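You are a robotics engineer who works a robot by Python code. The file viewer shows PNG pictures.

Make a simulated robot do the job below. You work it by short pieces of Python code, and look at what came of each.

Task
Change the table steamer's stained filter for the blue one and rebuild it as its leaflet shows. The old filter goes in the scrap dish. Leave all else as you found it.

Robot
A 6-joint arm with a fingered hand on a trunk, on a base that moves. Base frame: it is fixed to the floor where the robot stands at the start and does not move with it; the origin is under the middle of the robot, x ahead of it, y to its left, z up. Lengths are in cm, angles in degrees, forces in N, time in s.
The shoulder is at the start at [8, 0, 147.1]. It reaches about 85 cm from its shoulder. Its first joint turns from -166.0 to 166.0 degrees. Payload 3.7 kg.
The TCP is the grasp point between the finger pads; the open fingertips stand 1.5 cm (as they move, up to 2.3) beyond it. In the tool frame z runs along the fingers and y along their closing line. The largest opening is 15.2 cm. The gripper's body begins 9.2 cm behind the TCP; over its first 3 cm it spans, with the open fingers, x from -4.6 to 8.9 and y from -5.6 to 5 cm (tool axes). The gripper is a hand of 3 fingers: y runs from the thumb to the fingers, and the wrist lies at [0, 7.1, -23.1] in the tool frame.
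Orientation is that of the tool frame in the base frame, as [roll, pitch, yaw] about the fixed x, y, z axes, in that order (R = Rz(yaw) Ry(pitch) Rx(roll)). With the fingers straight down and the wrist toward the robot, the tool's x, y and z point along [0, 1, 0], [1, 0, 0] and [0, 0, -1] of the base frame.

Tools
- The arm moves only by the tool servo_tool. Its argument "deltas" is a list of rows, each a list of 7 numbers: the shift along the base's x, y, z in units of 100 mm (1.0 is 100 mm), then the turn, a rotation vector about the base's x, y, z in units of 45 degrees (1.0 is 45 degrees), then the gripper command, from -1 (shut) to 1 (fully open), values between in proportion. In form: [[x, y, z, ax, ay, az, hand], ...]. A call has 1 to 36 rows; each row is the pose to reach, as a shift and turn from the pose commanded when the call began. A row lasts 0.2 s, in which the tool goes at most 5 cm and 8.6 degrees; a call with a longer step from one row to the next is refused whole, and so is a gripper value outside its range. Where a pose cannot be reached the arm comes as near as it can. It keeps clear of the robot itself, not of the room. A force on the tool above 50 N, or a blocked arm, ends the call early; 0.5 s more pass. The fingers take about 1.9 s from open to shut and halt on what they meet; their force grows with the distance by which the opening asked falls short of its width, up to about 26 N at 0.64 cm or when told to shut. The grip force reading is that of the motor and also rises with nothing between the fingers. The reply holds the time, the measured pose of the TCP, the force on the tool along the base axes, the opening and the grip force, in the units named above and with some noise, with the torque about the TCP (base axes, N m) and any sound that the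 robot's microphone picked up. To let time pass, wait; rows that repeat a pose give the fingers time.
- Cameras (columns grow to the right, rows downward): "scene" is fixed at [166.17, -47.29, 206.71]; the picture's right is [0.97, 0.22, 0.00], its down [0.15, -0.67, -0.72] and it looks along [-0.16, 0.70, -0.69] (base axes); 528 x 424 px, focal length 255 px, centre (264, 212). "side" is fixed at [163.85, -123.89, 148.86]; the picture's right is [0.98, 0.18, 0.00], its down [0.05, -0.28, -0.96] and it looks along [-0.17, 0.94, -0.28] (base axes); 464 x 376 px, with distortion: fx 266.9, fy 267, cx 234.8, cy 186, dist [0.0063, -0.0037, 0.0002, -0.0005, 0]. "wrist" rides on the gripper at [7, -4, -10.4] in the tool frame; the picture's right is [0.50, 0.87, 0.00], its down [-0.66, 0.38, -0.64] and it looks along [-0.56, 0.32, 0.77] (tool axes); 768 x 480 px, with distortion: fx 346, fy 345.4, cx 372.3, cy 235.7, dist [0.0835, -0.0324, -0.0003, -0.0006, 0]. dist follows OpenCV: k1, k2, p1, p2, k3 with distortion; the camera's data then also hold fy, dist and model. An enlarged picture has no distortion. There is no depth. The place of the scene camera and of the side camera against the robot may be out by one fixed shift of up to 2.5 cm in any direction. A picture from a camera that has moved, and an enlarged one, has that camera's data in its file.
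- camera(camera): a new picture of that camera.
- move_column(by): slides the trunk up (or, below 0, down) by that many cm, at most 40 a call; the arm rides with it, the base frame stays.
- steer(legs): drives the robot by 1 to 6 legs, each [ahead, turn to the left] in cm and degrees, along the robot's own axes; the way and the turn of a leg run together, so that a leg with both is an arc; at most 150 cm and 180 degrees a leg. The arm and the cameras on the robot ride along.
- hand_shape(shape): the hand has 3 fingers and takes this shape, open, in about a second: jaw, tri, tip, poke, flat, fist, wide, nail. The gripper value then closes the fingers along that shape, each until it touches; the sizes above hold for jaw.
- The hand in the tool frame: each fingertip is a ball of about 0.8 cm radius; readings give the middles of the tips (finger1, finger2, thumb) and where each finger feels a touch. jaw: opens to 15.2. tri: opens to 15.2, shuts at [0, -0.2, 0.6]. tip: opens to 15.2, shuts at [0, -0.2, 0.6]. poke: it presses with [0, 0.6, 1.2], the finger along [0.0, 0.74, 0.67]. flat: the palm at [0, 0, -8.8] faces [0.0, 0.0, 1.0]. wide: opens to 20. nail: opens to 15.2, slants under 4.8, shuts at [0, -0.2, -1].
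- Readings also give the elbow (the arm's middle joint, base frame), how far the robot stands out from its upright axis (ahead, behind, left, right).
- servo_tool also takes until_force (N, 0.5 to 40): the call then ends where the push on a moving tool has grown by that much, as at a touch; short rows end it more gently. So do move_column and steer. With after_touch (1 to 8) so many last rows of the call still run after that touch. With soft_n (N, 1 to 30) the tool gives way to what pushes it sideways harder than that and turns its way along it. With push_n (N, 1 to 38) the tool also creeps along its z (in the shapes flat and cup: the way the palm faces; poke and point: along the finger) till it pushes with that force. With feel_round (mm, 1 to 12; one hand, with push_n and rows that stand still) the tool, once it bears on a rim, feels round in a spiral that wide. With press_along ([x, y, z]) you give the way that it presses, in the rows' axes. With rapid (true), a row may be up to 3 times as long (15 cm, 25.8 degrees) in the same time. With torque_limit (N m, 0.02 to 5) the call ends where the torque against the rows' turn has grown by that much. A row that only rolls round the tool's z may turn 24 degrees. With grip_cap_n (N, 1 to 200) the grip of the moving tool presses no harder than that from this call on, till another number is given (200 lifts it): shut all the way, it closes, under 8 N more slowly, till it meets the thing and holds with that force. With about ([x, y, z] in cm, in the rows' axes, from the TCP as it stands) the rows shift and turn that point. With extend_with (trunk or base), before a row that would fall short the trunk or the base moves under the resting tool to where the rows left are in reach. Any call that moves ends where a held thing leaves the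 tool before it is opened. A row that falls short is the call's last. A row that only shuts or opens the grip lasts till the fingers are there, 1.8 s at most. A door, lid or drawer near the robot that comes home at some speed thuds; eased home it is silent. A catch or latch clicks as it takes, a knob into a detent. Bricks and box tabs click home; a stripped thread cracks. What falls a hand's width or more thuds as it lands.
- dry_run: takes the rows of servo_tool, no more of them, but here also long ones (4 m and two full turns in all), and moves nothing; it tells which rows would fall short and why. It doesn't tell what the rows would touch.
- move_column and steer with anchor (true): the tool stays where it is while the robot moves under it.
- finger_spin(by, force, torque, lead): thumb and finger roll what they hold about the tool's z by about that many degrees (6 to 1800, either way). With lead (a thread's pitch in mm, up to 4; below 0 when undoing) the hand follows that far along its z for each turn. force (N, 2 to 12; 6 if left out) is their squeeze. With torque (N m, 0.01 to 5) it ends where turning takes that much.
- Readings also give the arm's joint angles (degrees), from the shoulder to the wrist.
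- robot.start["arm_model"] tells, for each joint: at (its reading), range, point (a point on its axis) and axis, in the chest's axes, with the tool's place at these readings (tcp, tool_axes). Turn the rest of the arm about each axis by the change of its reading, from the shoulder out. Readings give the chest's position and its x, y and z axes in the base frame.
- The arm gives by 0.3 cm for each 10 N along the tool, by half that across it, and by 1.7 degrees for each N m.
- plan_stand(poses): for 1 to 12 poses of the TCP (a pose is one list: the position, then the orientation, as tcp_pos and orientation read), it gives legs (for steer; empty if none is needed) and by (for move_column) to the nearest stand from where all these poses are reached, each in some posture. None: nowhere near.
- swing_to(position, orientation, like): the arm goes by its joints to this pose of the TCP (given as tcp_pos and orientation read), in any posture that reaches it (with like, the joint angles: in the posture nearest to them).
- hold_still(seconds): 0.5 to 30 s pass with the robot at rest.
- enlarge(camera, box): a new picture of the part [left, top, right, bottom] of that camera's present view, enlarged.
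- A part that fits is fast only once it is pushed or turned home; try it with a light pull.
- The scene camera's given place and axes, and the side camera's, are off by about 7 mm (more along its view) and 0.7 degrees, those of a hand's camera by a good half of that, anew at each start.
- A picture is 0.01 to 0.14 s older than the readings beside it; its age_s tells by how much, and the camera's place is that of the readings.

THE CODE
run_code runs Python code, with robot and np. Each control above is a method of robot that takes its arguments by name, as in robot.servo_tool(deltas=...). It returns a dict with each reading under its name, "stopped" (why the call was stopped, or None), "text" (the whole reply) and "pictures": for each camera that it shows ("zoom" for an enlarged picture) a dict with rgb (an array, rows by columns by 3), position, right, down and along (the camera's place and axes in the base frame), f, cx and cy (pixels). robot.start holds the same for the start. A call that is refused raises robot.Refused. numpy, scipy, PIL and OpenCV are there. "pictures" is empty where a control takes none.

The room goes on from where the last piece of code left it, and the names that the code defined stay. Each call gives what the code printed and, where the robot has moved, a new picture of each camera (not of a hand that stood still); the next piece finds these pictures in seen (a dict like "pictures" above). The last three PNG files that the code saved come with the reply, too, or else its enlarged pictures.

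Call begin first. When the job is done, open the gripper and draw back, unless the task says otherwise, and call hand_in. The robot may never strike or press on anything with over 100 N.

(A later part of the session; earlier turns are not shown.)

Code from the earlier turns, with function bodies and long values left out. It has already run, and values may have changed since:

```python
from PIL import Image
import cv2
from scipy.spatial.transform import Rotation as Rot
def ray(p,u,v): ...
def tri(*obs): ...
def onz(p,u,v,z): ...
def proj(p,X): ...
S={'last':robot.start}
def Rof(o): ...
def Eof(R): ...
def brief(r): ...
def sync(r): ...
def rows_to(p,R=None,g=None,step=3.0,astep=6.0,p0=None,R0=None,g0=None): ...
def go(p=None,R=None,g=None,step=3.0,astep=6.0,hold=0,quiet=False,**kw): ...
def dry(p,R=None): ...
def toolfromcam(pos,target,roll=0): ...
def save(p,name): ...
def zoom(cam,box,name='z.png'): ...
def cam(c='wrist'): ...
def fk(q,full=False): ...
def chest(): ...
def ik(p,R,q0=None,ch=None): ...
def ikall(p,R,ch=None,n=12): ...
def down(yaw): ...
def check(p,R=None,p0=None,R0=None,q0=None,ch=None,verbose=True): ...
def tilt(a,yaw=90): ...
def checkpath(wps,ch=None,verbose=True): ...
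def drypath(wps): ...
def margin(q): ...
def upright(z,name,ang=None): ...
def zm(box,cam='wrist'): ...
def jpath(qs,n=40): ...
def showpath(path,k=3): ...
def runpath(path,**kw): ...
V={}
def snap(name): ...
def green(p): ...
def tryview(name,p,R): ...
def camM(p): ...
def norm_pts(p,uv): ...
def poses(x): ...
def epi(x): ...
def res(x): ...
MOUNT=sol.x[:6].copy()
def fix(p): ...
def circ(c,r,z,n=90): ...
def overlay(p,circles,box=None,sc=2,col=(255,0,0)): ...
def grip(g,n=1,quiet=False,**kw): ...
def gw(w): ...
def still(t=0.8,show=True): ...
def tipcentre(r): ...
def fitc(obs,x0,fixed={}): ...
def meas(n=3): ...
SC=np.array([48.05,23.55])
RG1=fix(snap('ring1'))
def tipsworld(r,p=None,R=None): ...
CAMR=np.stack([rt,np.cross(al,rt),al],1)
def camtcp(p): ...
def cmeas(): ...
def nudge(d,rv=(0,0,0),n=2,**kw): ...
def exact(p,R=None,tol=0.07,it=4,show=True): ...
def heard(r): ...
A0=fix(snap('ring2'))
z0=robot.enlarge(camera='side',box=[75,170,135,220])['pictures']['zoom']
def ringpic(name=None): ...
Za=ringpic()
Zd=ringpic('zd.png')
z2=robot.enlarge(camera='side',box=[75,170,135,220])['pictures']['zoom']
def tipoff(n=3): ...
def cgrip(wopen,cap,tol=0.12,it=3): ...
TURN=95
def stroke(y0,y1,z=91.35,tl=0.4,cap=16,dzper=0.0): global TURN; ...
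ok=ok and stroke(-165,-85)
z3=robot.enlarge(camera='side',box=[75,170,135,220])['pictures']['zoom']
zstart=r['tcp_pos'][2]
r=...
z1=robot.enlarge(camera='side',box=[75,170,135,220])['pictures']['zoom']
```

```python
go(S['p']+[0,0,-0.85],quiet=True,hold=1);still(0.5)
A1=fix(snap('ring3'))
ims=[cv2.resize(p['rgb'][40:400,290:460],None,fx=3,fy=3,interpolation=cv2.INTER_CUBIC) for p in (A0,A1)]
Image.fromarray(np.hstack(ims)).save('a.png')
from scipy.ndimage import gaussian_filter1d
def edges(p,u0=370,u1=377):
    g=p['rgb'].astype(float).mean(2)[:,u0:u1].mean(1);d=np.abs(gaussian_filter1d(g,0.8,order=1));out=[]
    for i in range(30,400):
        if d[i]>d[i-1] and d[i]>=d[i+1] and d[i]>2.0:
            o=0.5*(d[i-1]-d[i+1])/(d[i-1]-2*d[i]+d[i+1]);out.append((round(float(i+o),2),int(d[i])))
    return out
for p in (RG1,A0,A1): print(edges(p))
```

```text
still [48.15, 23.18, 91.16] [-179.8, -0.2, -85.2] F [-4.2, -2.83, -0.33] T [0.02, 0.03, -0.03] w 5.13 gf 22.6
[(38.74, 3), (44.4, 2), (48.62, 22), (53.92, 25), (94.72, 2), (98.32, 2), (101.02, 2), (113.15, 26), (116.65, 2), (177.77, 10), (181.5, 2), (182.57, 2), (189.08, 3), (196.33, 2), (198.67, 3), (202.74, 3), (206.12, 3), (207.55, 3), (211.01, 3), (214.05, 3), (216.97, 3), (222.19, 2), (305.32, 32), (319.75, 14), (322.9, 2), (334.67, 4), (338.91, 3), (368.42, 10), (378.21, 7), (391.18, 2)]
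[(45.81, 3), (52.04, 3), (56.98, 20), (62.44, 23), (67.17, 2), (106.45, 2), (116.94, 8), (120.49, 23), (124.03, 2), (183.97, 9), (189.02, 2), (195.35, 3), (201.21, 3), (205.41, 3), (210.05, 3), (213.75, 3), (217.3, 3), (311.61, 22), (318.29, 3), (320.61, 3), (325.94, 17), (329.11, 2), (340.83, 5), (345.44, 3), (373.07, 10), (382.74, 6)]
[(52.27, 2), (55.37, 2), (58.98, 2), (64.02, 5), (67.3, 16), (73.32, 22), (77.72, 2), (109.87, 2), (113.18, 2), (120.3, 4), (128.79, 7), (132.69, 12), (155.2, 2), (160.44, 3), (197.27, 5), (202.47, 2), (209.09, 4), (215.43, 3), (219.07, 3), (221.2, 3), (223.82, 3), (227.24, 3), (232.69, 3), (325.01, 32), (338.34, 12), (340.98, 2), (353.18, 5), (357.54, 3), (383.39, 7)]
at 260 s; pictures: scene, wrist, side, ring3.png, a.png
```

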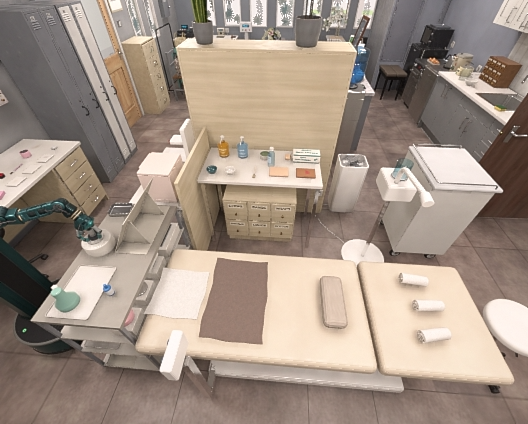

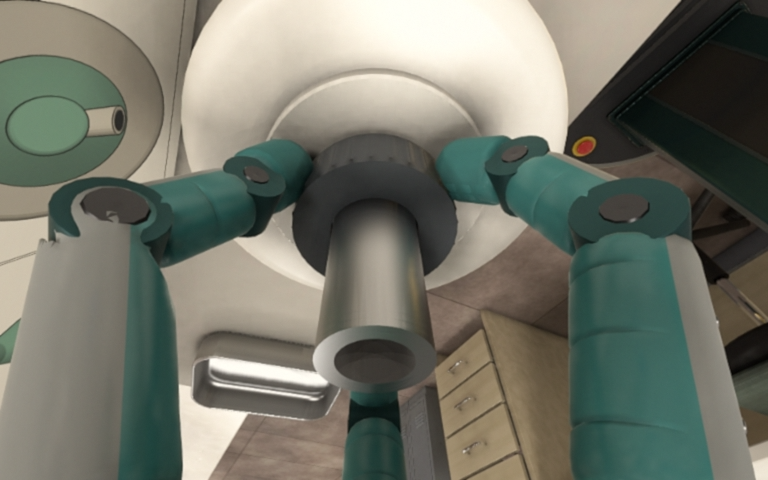

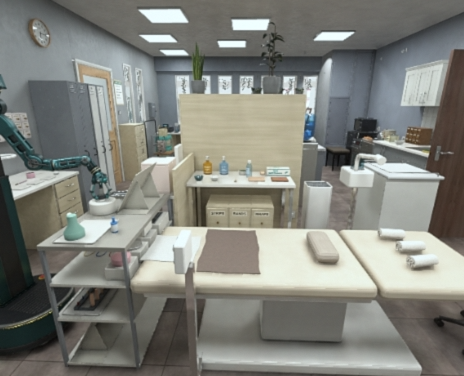

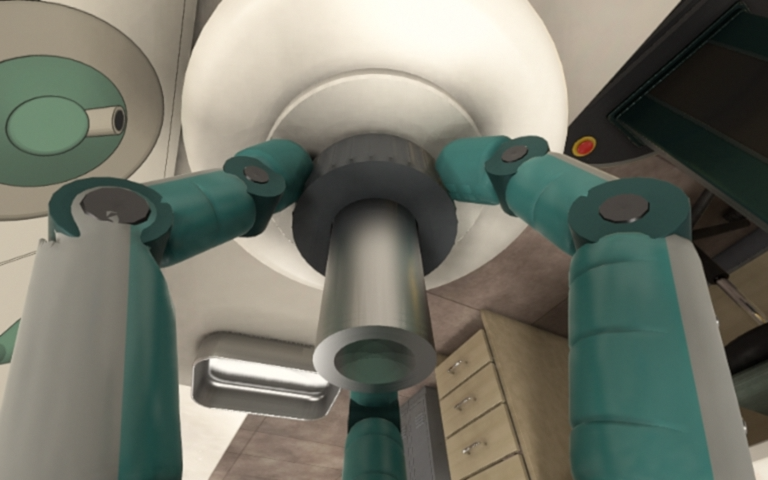

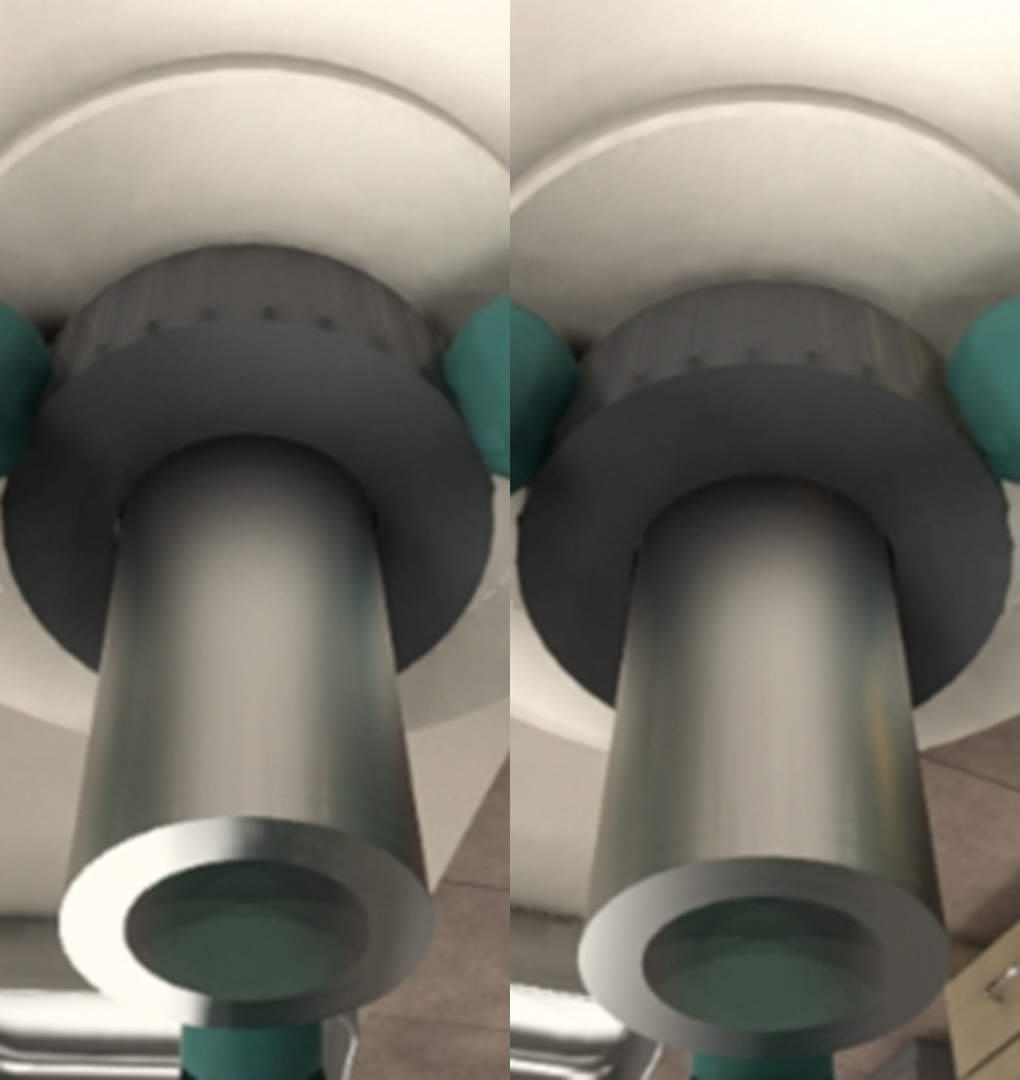

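```python
def ringrise(p,vd,vb,vh,vt,u=373.5):
    Cm=CAMR@Rot.from_rotvec(MOUNT[3:],degrees=True).as_matrix()
    def slope(v):
        d=Cm@norm_pts(p,[[u,v]])[0];return np.hypot(d[0],d[1])/d[2]*np.sign(-d[0])
    sd,sb,sh,st=[slope(v) for v in (vd,vb,vh,vt)]
    # camera at radial distance D from the axis, height H
    D,H=np.linalg.solve([[1,-sd],[1,-st]],[4.54-sd*89.4,1.48-st*96.7])
    return D,H,H-(D-2.82)/sb,H-(D-1.55)/sh
for p,e in ((RG1,(53.92,113.15,177.77,305.32)),(A0,(62.44,120.49,183.97,311.61)),(A1,(73.32,132.69,197.27,325.01))): print(np.array(ringrise(p,*e)))
a_=cv2.resize(z0['rgb'][120:250,140:280],None,fx=5,fy=5,interpolation=cv2.INTER_CUBIC);b_=cv2.resize(z3['rgb'][120:250,140:280],None,fx=5,fy=5,interpolation=cv2.INTER_CUBIC)
Image.fromarray(np.hstack([a_,b_])).save('a.png')
```

```text
[  7.2  101.29  89.6   91.66]
[  7.44 101.32  89.65  91.66]
[  7.71 101.18  89.87  91.88]
at 260 s; pictures: a.png
```

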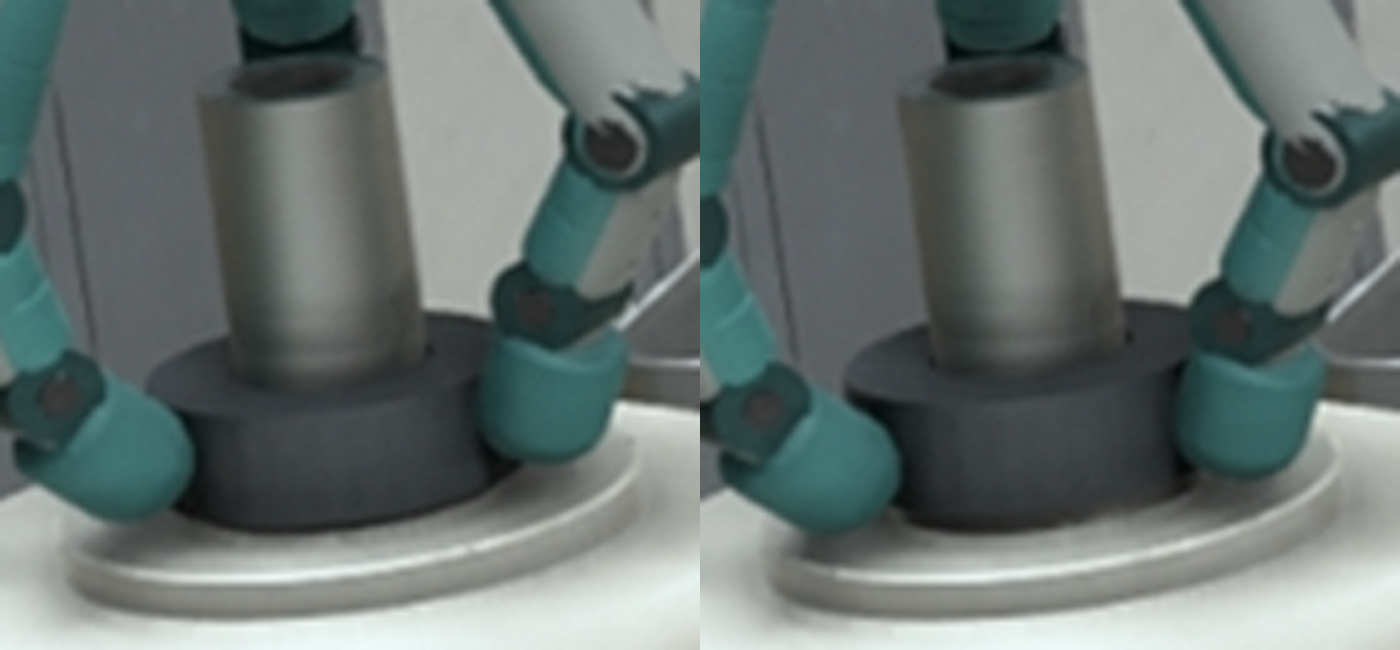

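```python
PITCH=0.24
def rz(a): return Rot.from_euler('z',a,degrees=True).as_matrix()
def pulltest(maxup=0.6,fmax=3.0):
    up=0
    while up<maxup-1e-6:
        r=nudge([0,0,0.15],n=1);up+=0.15;h=heard(r);r=still(0.5,False);f=r['mean force'][2]
        if h: print(h)
        if f<-fmax:
            nudge([0,0,-up],n=1);return False,f,up
    S['p']=S['p']+[0,0,up];return True,f,up
def stroke(y0,y1,z,tl=0.4,cap=16,st=15,regrip=True):
    global TURN
    if regrip:
        grip(gw(7.2),1,quiet=True)
        go([*SC,z+0.1],down(y0),astep=8,quiet=True);go([*SC,z],quiet=True)
        cgrip(6.6,cap,tol=0.15,it=2)
    n=int(abs(y1-y0)/st+.5);st=(y1-y0)/n;log=[]
    for i in range(n):
        yb=S['last']['orientation'][2]
        r=go(S['p']+[0,0,PITCH*st/360],rz(st)@S['R'],astep=3,quiet=True,torque_limit=tl);h=heard(r);r2=still(0.5,False);TURN+=r2['orientation'][2]-yb
        f=np.array(r2['mean force']);log.append(tuple(float(x) for x in (round(f[0],1),round(f[1],1),round(f[2],1),r2['wrist_torque'][2],r2['tcp_pos'][2])))
        if h or r['stopped'] or heard(r2): print('EVENT',h,heard(r2),r['stopped']);print(TURN,log);return False
        d=np.where(np.abs(f)>1.0,f*np.array([0.015,0.015,0.025]),0)
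        if np.any(d): nudge(d,n=1)
    print(round(TURN),log);return True
grip(gw(7.2),1,quiet=True);go([*SC,91.6],down(-100),quiet=True);exact([48.1,23.6,91.5],down(-100),it=2);S['p'][:2]=SC
free=False
for k in range(4):
    ok=stroke(-170,-80,91.3+PITCH*TURN/360)
    if not ok: break
    free,f,up=pulltest();print('pull',free,f,up)
    if free: break
```

```text
exact [48.16 23.39 91.64] [-179.96    0.04 -100.14] it 1 reading [48.27, 23.24, 91.64]
  tip offset [-0.04  0.16] w 5.29 tcp [48.21, 23.17, 91.55]
  tip offset [0.02 0.  ] w 5.28 tcp [48.22, 23.44, 91.52]
425 [(-2.1, -1.0, -2.6, 0.0, 91.57), (-0.7, -0.6, 0.2, 0.0, 91.56), (-2.6, -0.8, 0.1, 0.0, 91.56), (-0.5, -0.7, -0.6, -0.01, 91.57), (-0.1, -0.2, -0.0, -0.07, 91.58), (0.2, -2.5, 0.1, 0.0, 91.6)]
pull False -3.7 0.15
  tip offset [-0.05 -0.  ] w 5.26 tcp [48.16, 23.32, 91.55]
514 [(-0.7, -0.8, -2.7, -0.01, 91.57), (-1.0, -1.0, -0.1, 0.0, 91.53), (-0.0, -3.1, 0.1, -0.04, 91.53), (2.1, -0.1, -0.3, 0.0, 91.54), (0.1, -2.6, -0.1, -0.01, 91.56), (1.3, 0.1, 0.4, -0.03, 91.57)]
pull False -5.09 0.3
  tip offset [-0.07  0.12] w 5.2 tcp [48.22, 23.22, 91.47]
604 [(0.9, -0.2, -0.2, 0.0, 91.53), (1.3, -0.7, -2.8, -0.03, 91.56), (1.6, 0.2, -0.2, -0.03, 91.55), (-0.1, 0.1, 0.4, -0.05, 91.56), (2.4, 1.1, 0.4, -0.05, 91.57), (-0.6, -0.1, -0.1, -0.03, 91.58)]
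pull False -7.23 0.3
  tip offset [0.14 0.04] w 5.29 tcp [48.43, 23.34, 91.43]
694 [(0.8, 2.8, -2.0, -0.02, 91.44), (-0.7, 2.8, -0.3, -0.01, 91.44), (-1.0, 2.8, -1.3, -0.04, 91.46), (-1.4, 2.4, -2.6, -0.01, 91.48), (-2.8, -1.0, -0.4, -0.04, 91.47), (-2.9, -0.9, -0.1, -0.05, 91.48)]
pull False -7.03 0.3
at 372 s; pictures: scene, wrist, side
```

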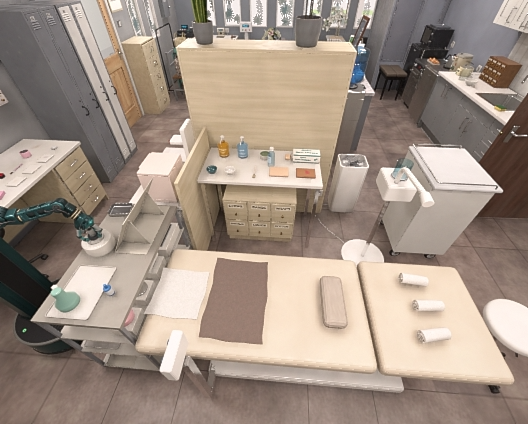

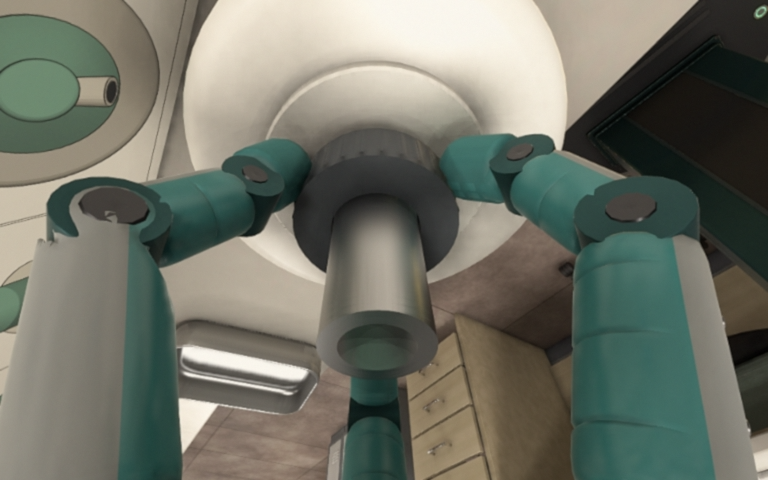

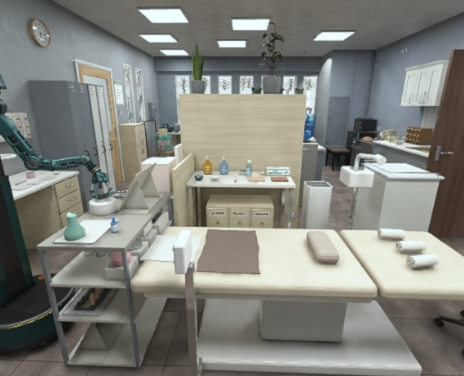

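```python
A2=snap('ring4');print(edges(A2))
S['p'][2]=S['last']['tcp_pos'][2]
for k in range(3):
    ok=stroke(-170,-80,91.3+PITCH*TURN/360)
    if not ok: break
    free,f,up=pulltest();print('pull',free,f,up)
    if free: break
    S['p'][2]=S['last']['tcp_pos'][2]
A3=snap('ring5');print(edges(A3))
```

```text
[(52.41, 2), (56.4, 5), (59.77, 13), (65.1, 22), (70.08, 2), (96.05, 2), (103.15, 2), (108.14, 2), (116.3, 5), (120.3, 7), (121.84, 7), (127.57, 7), (154.91, 7), (192.62, 7), (197.99, 2), (204.52, 3), (211.73, 3), (215.49, 3), (217.96, 3), (221.44, 3), (224.77, 3), (228.62, 3), (236.64, 2), (239.8, 2), (309.88, 36), (323.32, 7), (338.28, 4), (342.87, 3), (369.75, 13), (392.31, 2)]
  tip offset [0.06 0.02] w 5.2 tcp [48.3, 23.38, 91.73]
784 [(2.4, 0.1, 0.8, 0.0, 91.73), (1.5, -2.4, 0.3, -0.03, 91.73), (-0.5, 0.1, -0.1, -0.02, 91.86), (-2.7, -0.7, 0.3, -0.03, 91.85), (-2.0, -0.9, 0.1, -0.03, 91.86), (-0.5, -0.2, -0.3, -0.01, 91.88)]
pull False -4.86 0.3
  tip offset [-0.04  0.02] w 5.3 tcp [48.19, 23.39, 91.76]
874 [(-0.1, -0.8, 0.1, -0.04, 91.78), (-0.7, -0.8, -0.0, -0.01, 91.79), (-0.7, -0.7, 0.0, -0.02, 91.8), (-0.7, -0.3, -0.1, -0.01, 91.82), (-0.8, -0.9, 0.1, -0.01, 91.83), (-2.1, -0.6, 0.1, -0.03, 91.84)]
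pull False -5.46 0.3
  tip offset [-0.03  0.  ] w 5.23 tcp [48.09, 23.31, 91.85]
964 [(2.1, -2.7, 0.0, -0.08, 91.88), (-0.8, -1.1, -3.0, -0.04, 91.97), (-1.0, -1.0, -0.0, -0.02, 91.96), (-0.8, -0.3, -0.4, -0.03, 91.96), (-0.2, 0.2, -0.3, 0.02, 91.97), (2.5, 0.2, 0.4, -0.06, 91.98)]
pull False -4.42 0.15
[(51.46, 3), (59.36, 14), (64.87, 20), (69.25, 3), (103.2, 2), (107.71, 3), (115.6, 5), (120.01, 6), (122.54, 5), (127.77, 6), (149.84, 3), (154.65, 4), (191.61, 5), (197.13, 2), (202.77, 3), (208.87, 3), (213.62, 3), (218.75, 3), (226.67, 2), (230.53, 2), (298.99, 39), (312.77, 8), (315.87, 2), (327.66, 5), (331.63, 3), (358.83, 13), (381.35, 2)]
at 448 s; pictures: scene, wrist, side, ring4.png, ring5.png
```

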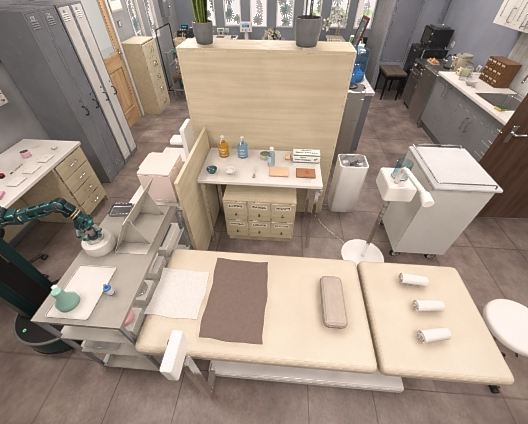

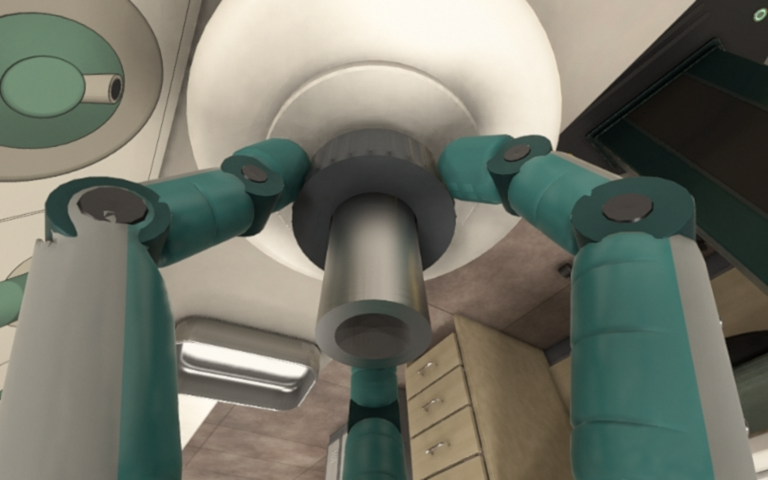

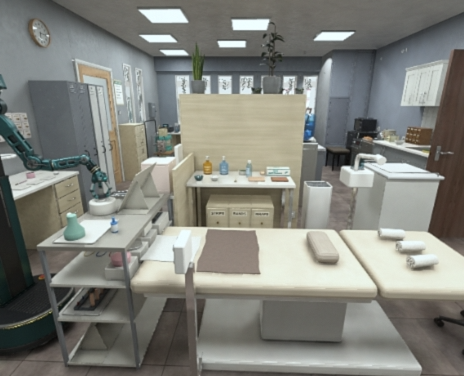

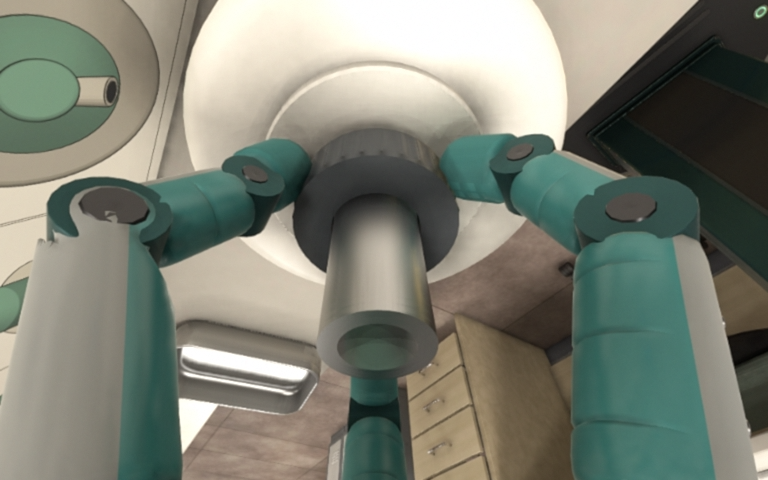

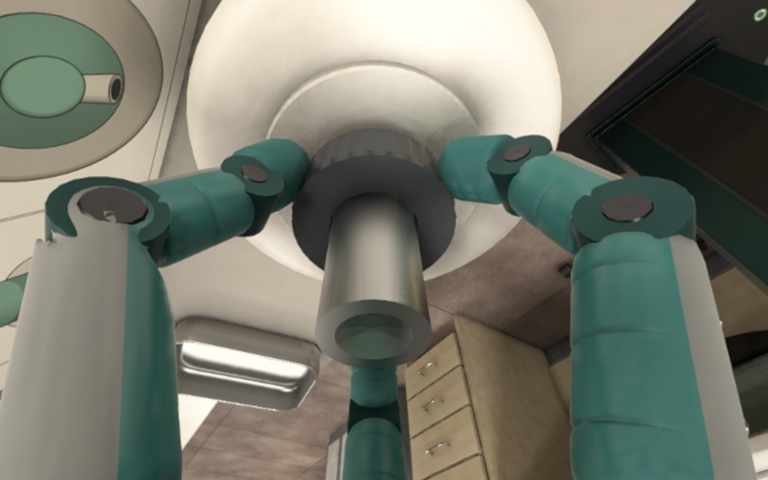

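```python
print(np.array(ringrise(A2,65.1,127.57,192.62,309.88)),np.array(ringrise(A3,64.87,127.77,191.61,298.99)))
z4=robot.enlarge(camera='side',box=[75,170,135,220])['pictures']['zoom']
b_=cv2.resize(z4['rgb'][120:250,140:280],None,fx=5,fy=5,interpolation=cv2.INTER_CUBIC)
Image.fromarray(np.hstack([a_,b_])).save('a.png')
```

```text
[  7.55 101.44  90.11  92.14] [  7.63 101.82  90.29  92.32]
at 448 s; pictures: a.png
```

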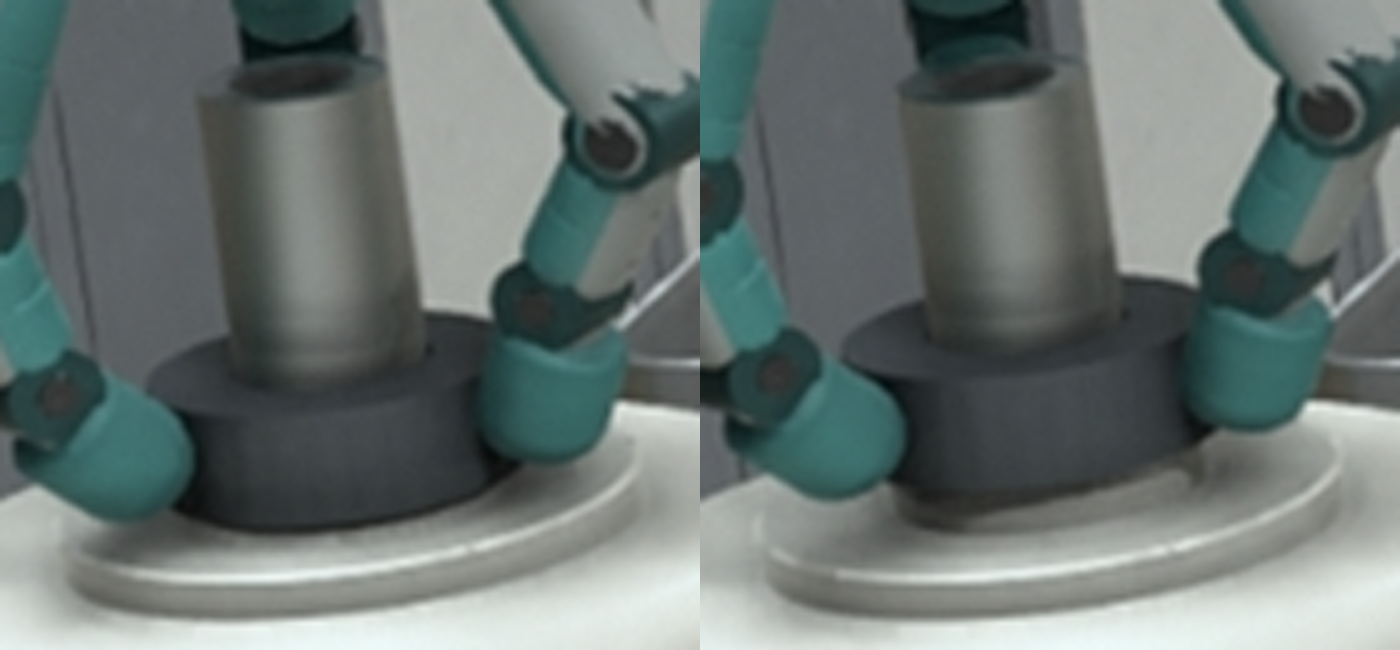

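```python
PITCH=0.25
for k in range(4):
    ok=stroke(-170,-80,91.3+PITCH*TURN/360)
    if not ok: break
    free,f,up=pulltest();print('pull',free,f,up)
    if free: break
    S['p'][2]=S['last']['tcp_pos'][2]
A4=snap('ring6');print(edges(A4))
```

```text
tip offset [ 0.05 -0.02] w 5.28 tcp [48.18, 23.28, 91.92]
1054 [(2.2, 0.1, -0.0, -0.07, 91.92), (2.5, 0.4, -0.1, -0.02, 91.95), (-0.9, -0.6, -2.8, -0.06, 91.98), (-0.9, 0.3, -0.6, -0.02, 91.98), (-1.0, 0.4, -0.7, -0.02, 91.95), (-1.2, 2.0, -0.2, -0.05, 91.96)]
pull False -4.69 0.3
  tip offset [0.05 0.11] w 5.19 tcp [48.28, 23.27, 91.83]
1144 [(0.4, -2.1, 0.2, -0.04, 91.85), (-0.1, -2.1, 0.3, -0.04, 91.97), (1.5, -0.2, -0.1, -0.01, 92.01), (-0.3, -0.1, -0.3, -0.01, 91.97), (2.2, 0.8, 0.5, 0.02, 91.83), (0.5, 0.7, 0.1, 0.01, 91.88)]
pull True 0.14 0.6
[(45.49, 2), (50.18, 4), (53.97, 13), (59.22, 23), (63.32, 5), (104.26, 2), (113.45, 5), (116.58, 5), (124.94, 6), (130.05, 29), (151.44, 5), (156.41, 2), (193.75, 3), (200.57, 3), (203.85, 2), (207.2, 3), (214.28, 2), (217.32, 3), (223.07, 3), (228.67, 2), (233.74, 2), (278.89, 40), (307.05, 3), (311.2, 3), (337.62, 10), (360.05, 2), (368.65, 3), (371.17, 3)]
at 503 s; pictures: scene, wrist, side, ring6.png
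```

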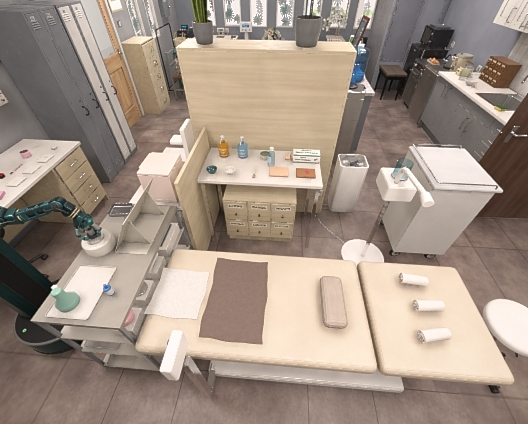

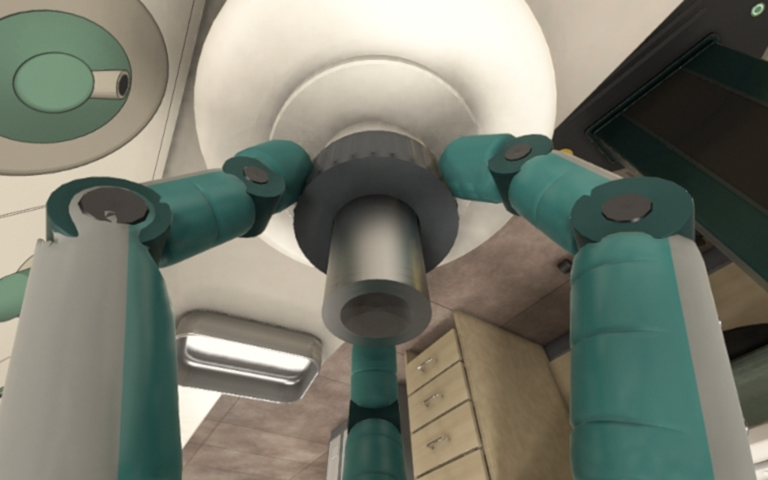

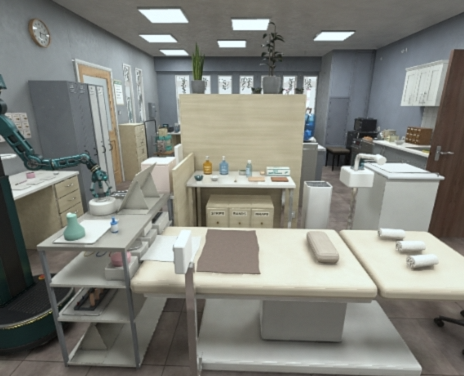

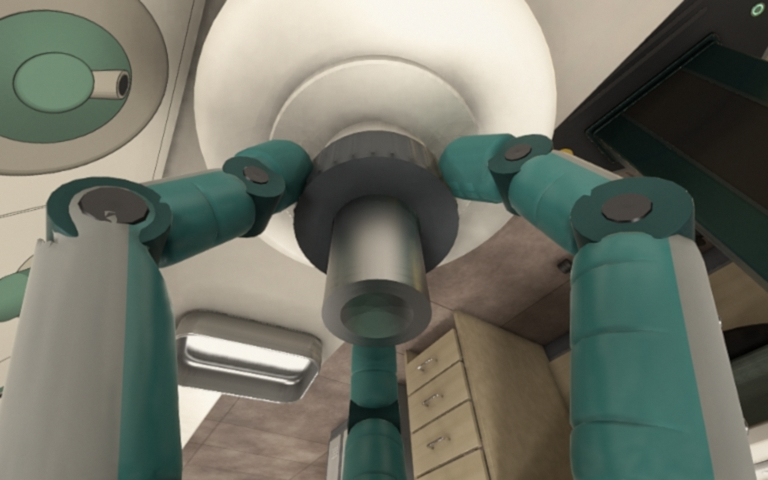

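```python
r=still(0.5);S['p']=np.array(r['tcp_pos'],float);RING_FREE=S['p'].copy()
for i in range(3):
    r=go(S['p']+[0,0,1.5],step=0.4,until_force=3,quiet=True);print(heard(r));still(0.5)
    if r['stopped']: break
z4=robot.enlarge(camera='side',box=[75,165,135,215])['pictures']['zoom'];save(z4,'a.png')
```

```text
still [48.2, 23.35, 92.55] [-180.0, 0.1, -80.0] F [0.0, 0.05, 0.19] T [-0.01, -0.02, -0.03] w 5.29 gf 16.3
[]
still [48.17, 23.25, 94.14] [179.9, 0.1, -80.0] F [-0.16, -0.09, 0.31] T [0.01, 0.02, 0.01] w 5.29 gf 15.9
[]
still [48.3, 23.2, 95.48] [-180.0, 0.1, -80.0] F [0.13, -0.01, 0.32] T [0.0, -0.01, -0.01] w 5.29 gf 16.2
[]
still [48.22, 23.33, 97.03] [-180.0, 0.1, -80.0] F [0.25, -0.27, -0.33] T [0.0, 0.01, 0.02] w 5.29 gf 16.1
at 509 s; pictures: scene, wrist, side, a.png
```

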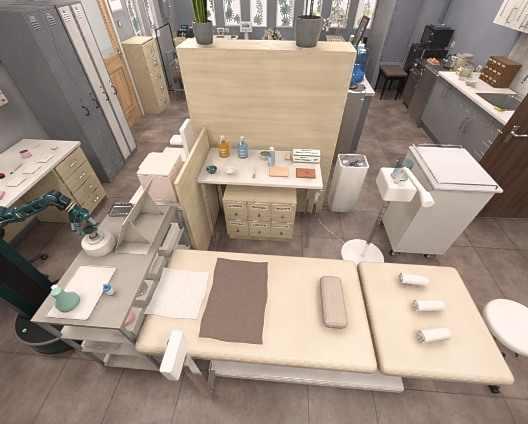

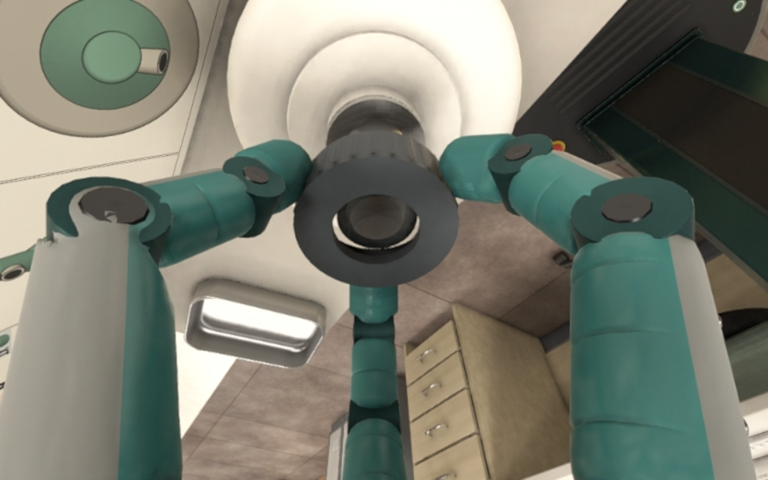

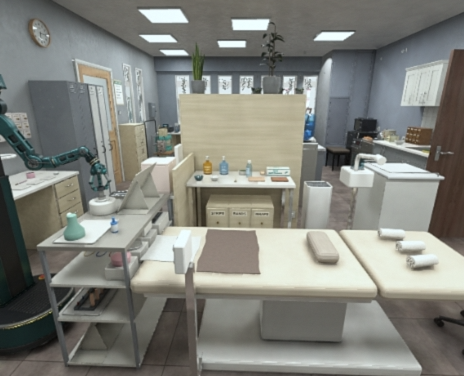

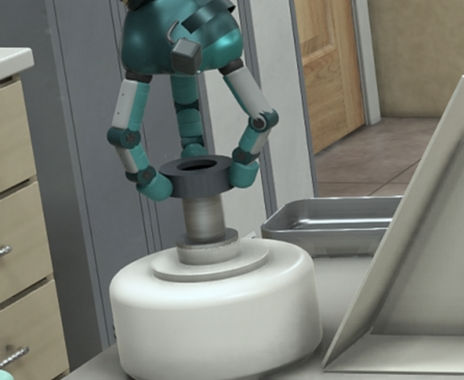

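```python
go(S['p']+[0,0,5],step=1,quiet=True)
RP=np.array([52.5,3.5]);YRT=-148
wps=[([*RP,102],down(-120)),([*RP,92],down(YRT)),([*RP,84],down(YRT)),([*RP,81],down(YRT))]
if checkpath(wps)<0.1:
    for p,R in wps[:3]: r=go(p,R,step=2.5,astep=5,quiet=True)
    still()
    r=go([*RP,81.2],step=0.25,until_force=2)
    still()
    z=robot.enlarge(camera='side',box=[40,180,130,255])['pictures']['zoom'];save(z,'a.png')
```

```text
check: worst err 0.00 max step 3.5 end q [ -10.28   18.71    0.     99.44  -24.61  -85.93 -145.14]
check: worst err 0.00 max step 7.8 end q [ -13.02   20.9     0.     73.86  -37.89  -81.68 -107.75]
check: worst err 0.00 max step 10.0 end q [-13.02  24.99   0.    49.2  -41.78 -65.8  -94.06]
check: worst err 0.00 max step 17.4 end q [-13.02  30.41   0.    31.81 -46.32 -57.18 -84.59]
still [52.37, 3.56, 84.07] [-179.8, -0.1, -147.9] F [-0.24, 0.26, -0.68] T [0.01, -0.03, -0.01] w 5.3 gf 16.1
clock:520.0 | tcp_pos:[52.47, 3.48, 81.93] | orientation:[-179.7, -0.1, -147.9] | wrist_force:[0.0, 1.0, 1.4] | wrist_torque:[-0.01, 0.05, -0.01] | grip_width:5.31 | grasp_force:16.5 | joint angles:[-13.1, 28.3, 0.0, 38.0, -44.8, -60.2, -88.0] | STOP: stopped in row 11: the force on the tool changed by as much as was asked; the commanded pose now lies on the row's line, as far along as the tool got
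   > touch: [[2.54, 1.4, 0.55], [-2.46, 1.46, 0.52], [0.11, -2.79, 0.63]]
   > joints allow a turn about the tool's z of: [10.0, -50.0]
   > stopped in row 11: the force on the tool changed by as much as was asked; the commanded pose now lies on the row's line, as far along as the tool got
still [52.45, 3.48, 81.93] [-179.7, -0.1, -147.9] F [-0.05, 0.07, 0.91] T [-0.04, 0.06, -0.01] w 5.31 gf 16.0
at 521 s; pictures: scene, wrist, side, a.png
```

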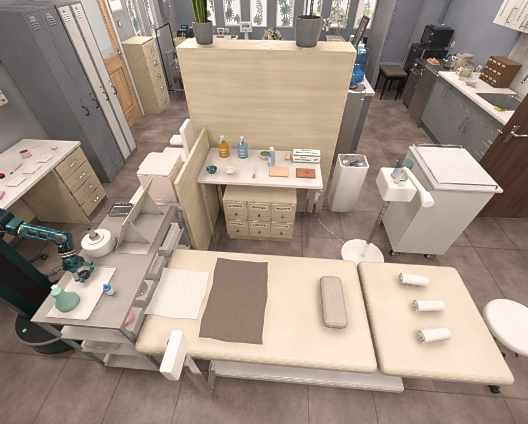

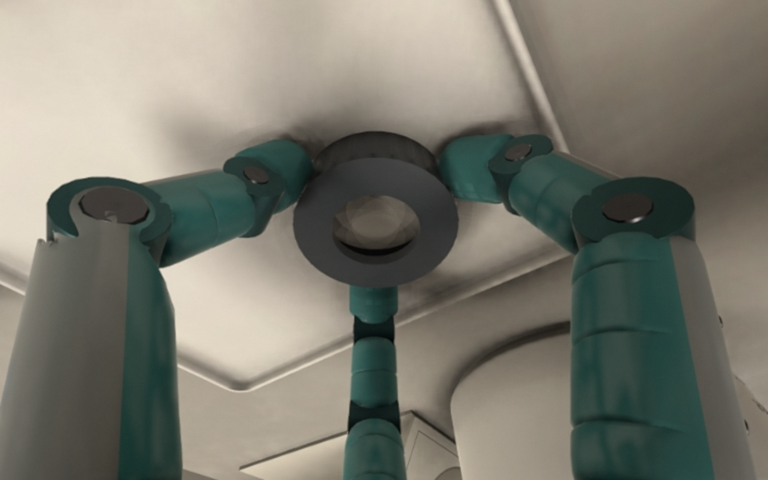

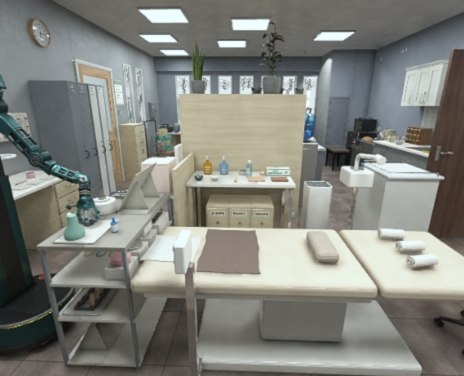

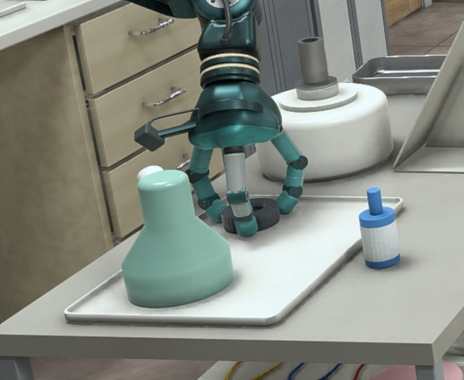

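```python
RING_SET=np.array(S['last']['tcp_pos'])
nudge([0,0,0.08],n=1)
grip(gw(7.0),1,quiet=True)
go([*RP,88],step=1.5,quiet=True);snap('rs0')
wps=[([50,4,99],down(-140)),([40,10,100],down(-150))]
if checkpath(wps)<0.1 and drypath(wps):
    for p,R in wps: r=go(p,R,quiet=True)
    snap('t0')
```

```text
check: worst err 0.00 max step 9.9 end q [ -14.26   16.6     0.     95.75  -35.4   -91.9  -123.54]
check: worst err 0.00 max step 5.0 end q [ -29.69    7.74    0.    110.63  -43.56 -111.16 -109.36]
4 every row is in reach
fingertips at the last pose, as now bent (base frame): [[35.7, 9.9, 99.5], [42.3, 13.7, 99.5], [42.2, 6.2, 99.4]]
at 528 s; pictures: scene, wrist, side, rs0.png, t0.png
```

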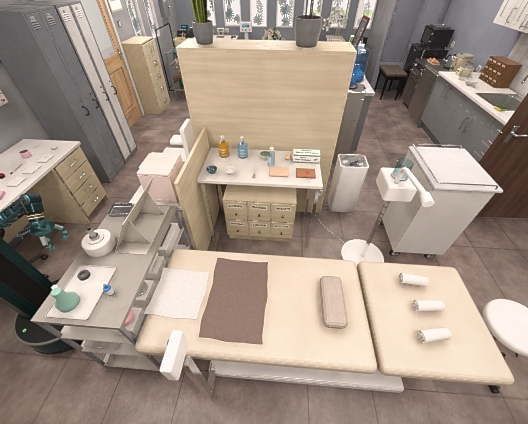

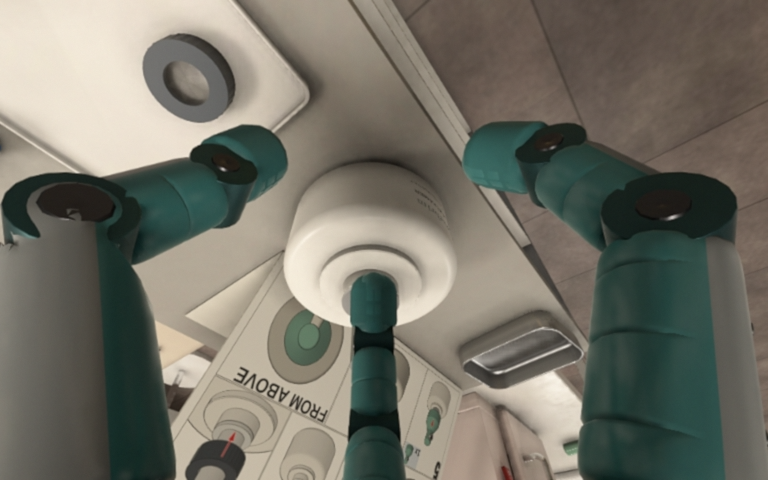

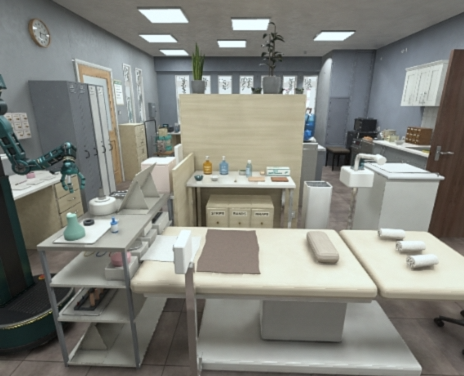

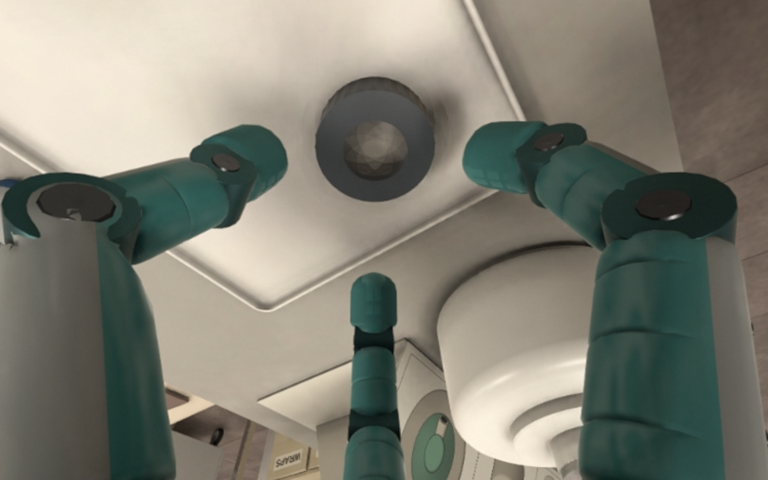

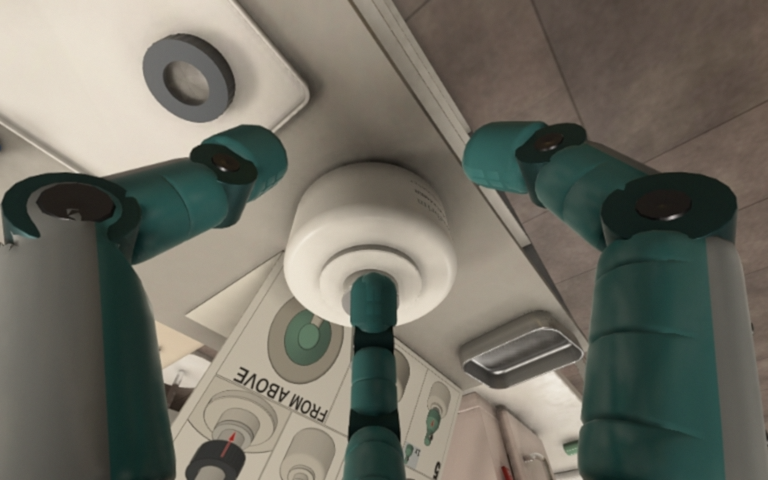

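```python
z=zm([390,165,470,245]);upright(z,'a.png')
wps=[([46,16,102],down(-115)),([*SC,101],down(-95))]
if checkpath(wps)<0.1:
    grip(gw(5.0),1,quiet=True)
    for p,R in wps: r=go(p,R,quiet=True)
    exact([48.1,23.55,101],down(-95),it=2)
    T1=fix(zm([270,30,480,220]));save(T1,'b.png')
```

```text
check: worst err 0.00 max step 4.3 end q [ -30.97   15.39    0.    104.4   -32.28  -93.9  -133.86]
check: worst err 0.00 max step 3.2 end q [ -36.17   21.23    0.     92.96  -25.26  -82.66 -142.73]
exact [ 48.11  23.6  100.94] [-179.82    0.11  -95.15] it 1 reading [48.01, 23.29, 100.91]
at 534 s; pictures: scene, wrist, side, a.png, b.png
```

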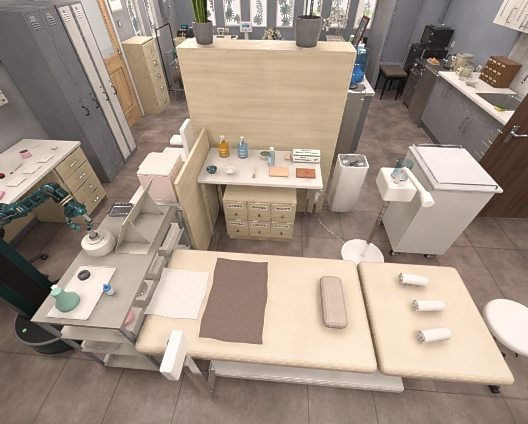

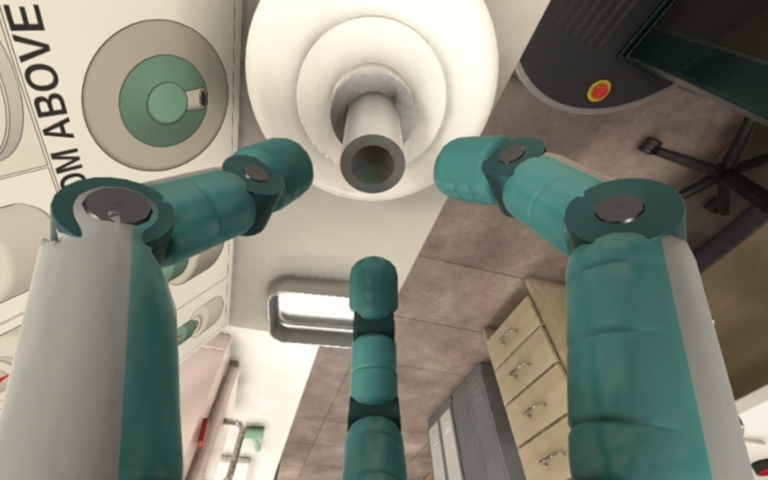

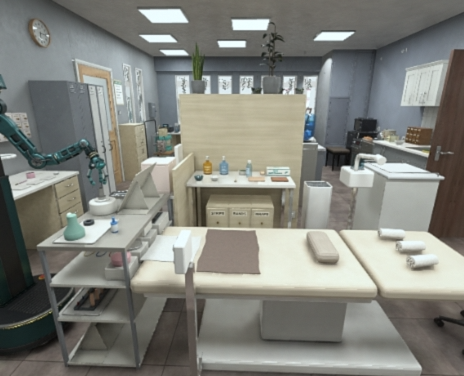

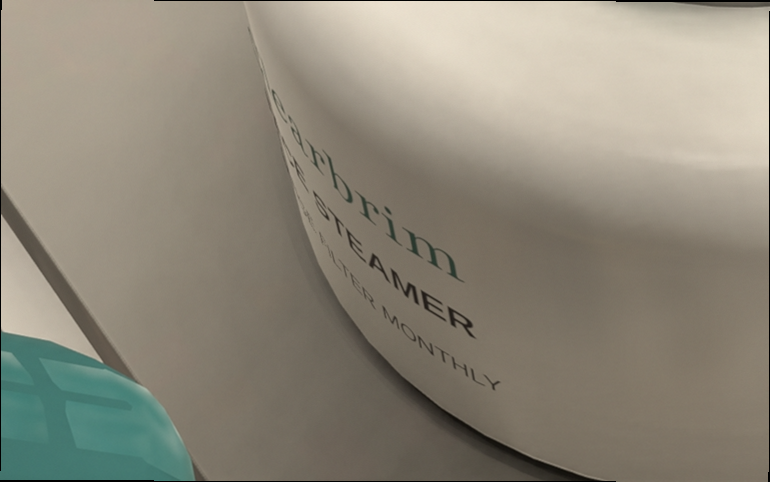

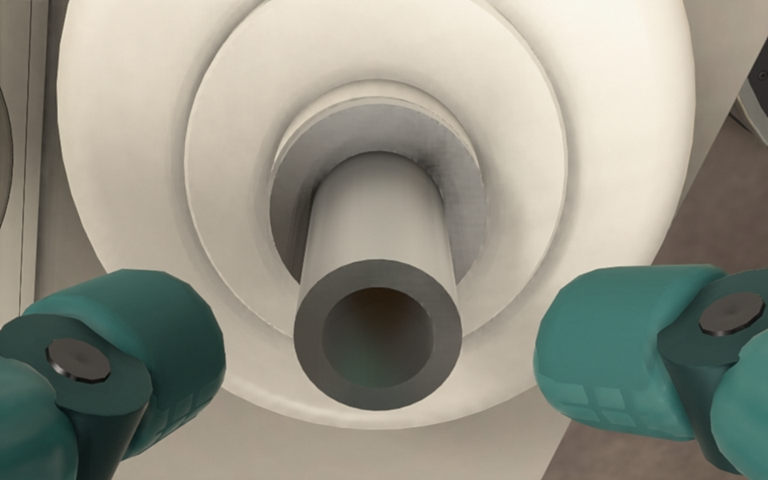

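```python
print(fitc([(T1,[(294,335),(378,259),(462,335),(378,411),(318,282),(438,282),(319,389),(437,389)])],[48,23.5,96.7,1.5],{'z':96.7}))
go(S['p']+[0,0,-5.6],step=1,quiet=True,until_force=3)
grip(gw(4.0),1,quiet=True)
cgrip(4.0,10,tol=0.12,it=3)
r=still(0.5);TUBE_GRIP=np.array(r['tcp_pos']);TG=fix(snap('tube0'));print('cam tcp',camtcp(V['tube0'])[0])
S['p']=TUBE_GRIP.copy()
for i in range(3):
    r=go(S['p']+[0,0,1.0],step=0.25,until_force=3,quiet=True);print(heard(r));still(0.5)
    if r['stopped']: break
z4=robot.enlarge(camera='side',box=[75,165,135,215])['pictures']['zoom'];save(z4,'a.png')
```

```text
(array([47.94, 23.66, 96.7 ,  1.49]), 0.003925790884935165)
  tip offset [-0.09 -0.05] w 2.4 tcp [48.01, 23.2, 95.44]
still [48.01, 23.2, 95.44] [-179.8, 0.0, -95.4] F [-0.17, 0.37, 0.03] T [0.04, 0.0, 0.01] w 2.4 gf 7.0
cam tcp [48.1  23.42 95.33]
[]
still [48.05, 23.22, 96.52] [-179.8, 0.0, -95.4] F [-0.18, -0.27, -1.01] T [-0.03, 0.02, -0.02] w 2.49 gf 10.0
[]
still [47.92, 23.21, 97.24] [-179.8, 0.0, -95.4] F [-0.43, -0.44, -0.95] T [-0.02, -0.03, -0.05] w 2.43 gf 10.4
[]
still [48.05, 23.17, 98.24] [-179.8, 0.0, -95.4] F [0.26, -0.61, -0.99] T [0.01, -0.02, -0.01] w 2.4 gf 9.9
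at 548 s; pictures: scene, wrist, side, tube0.png, a.png
```

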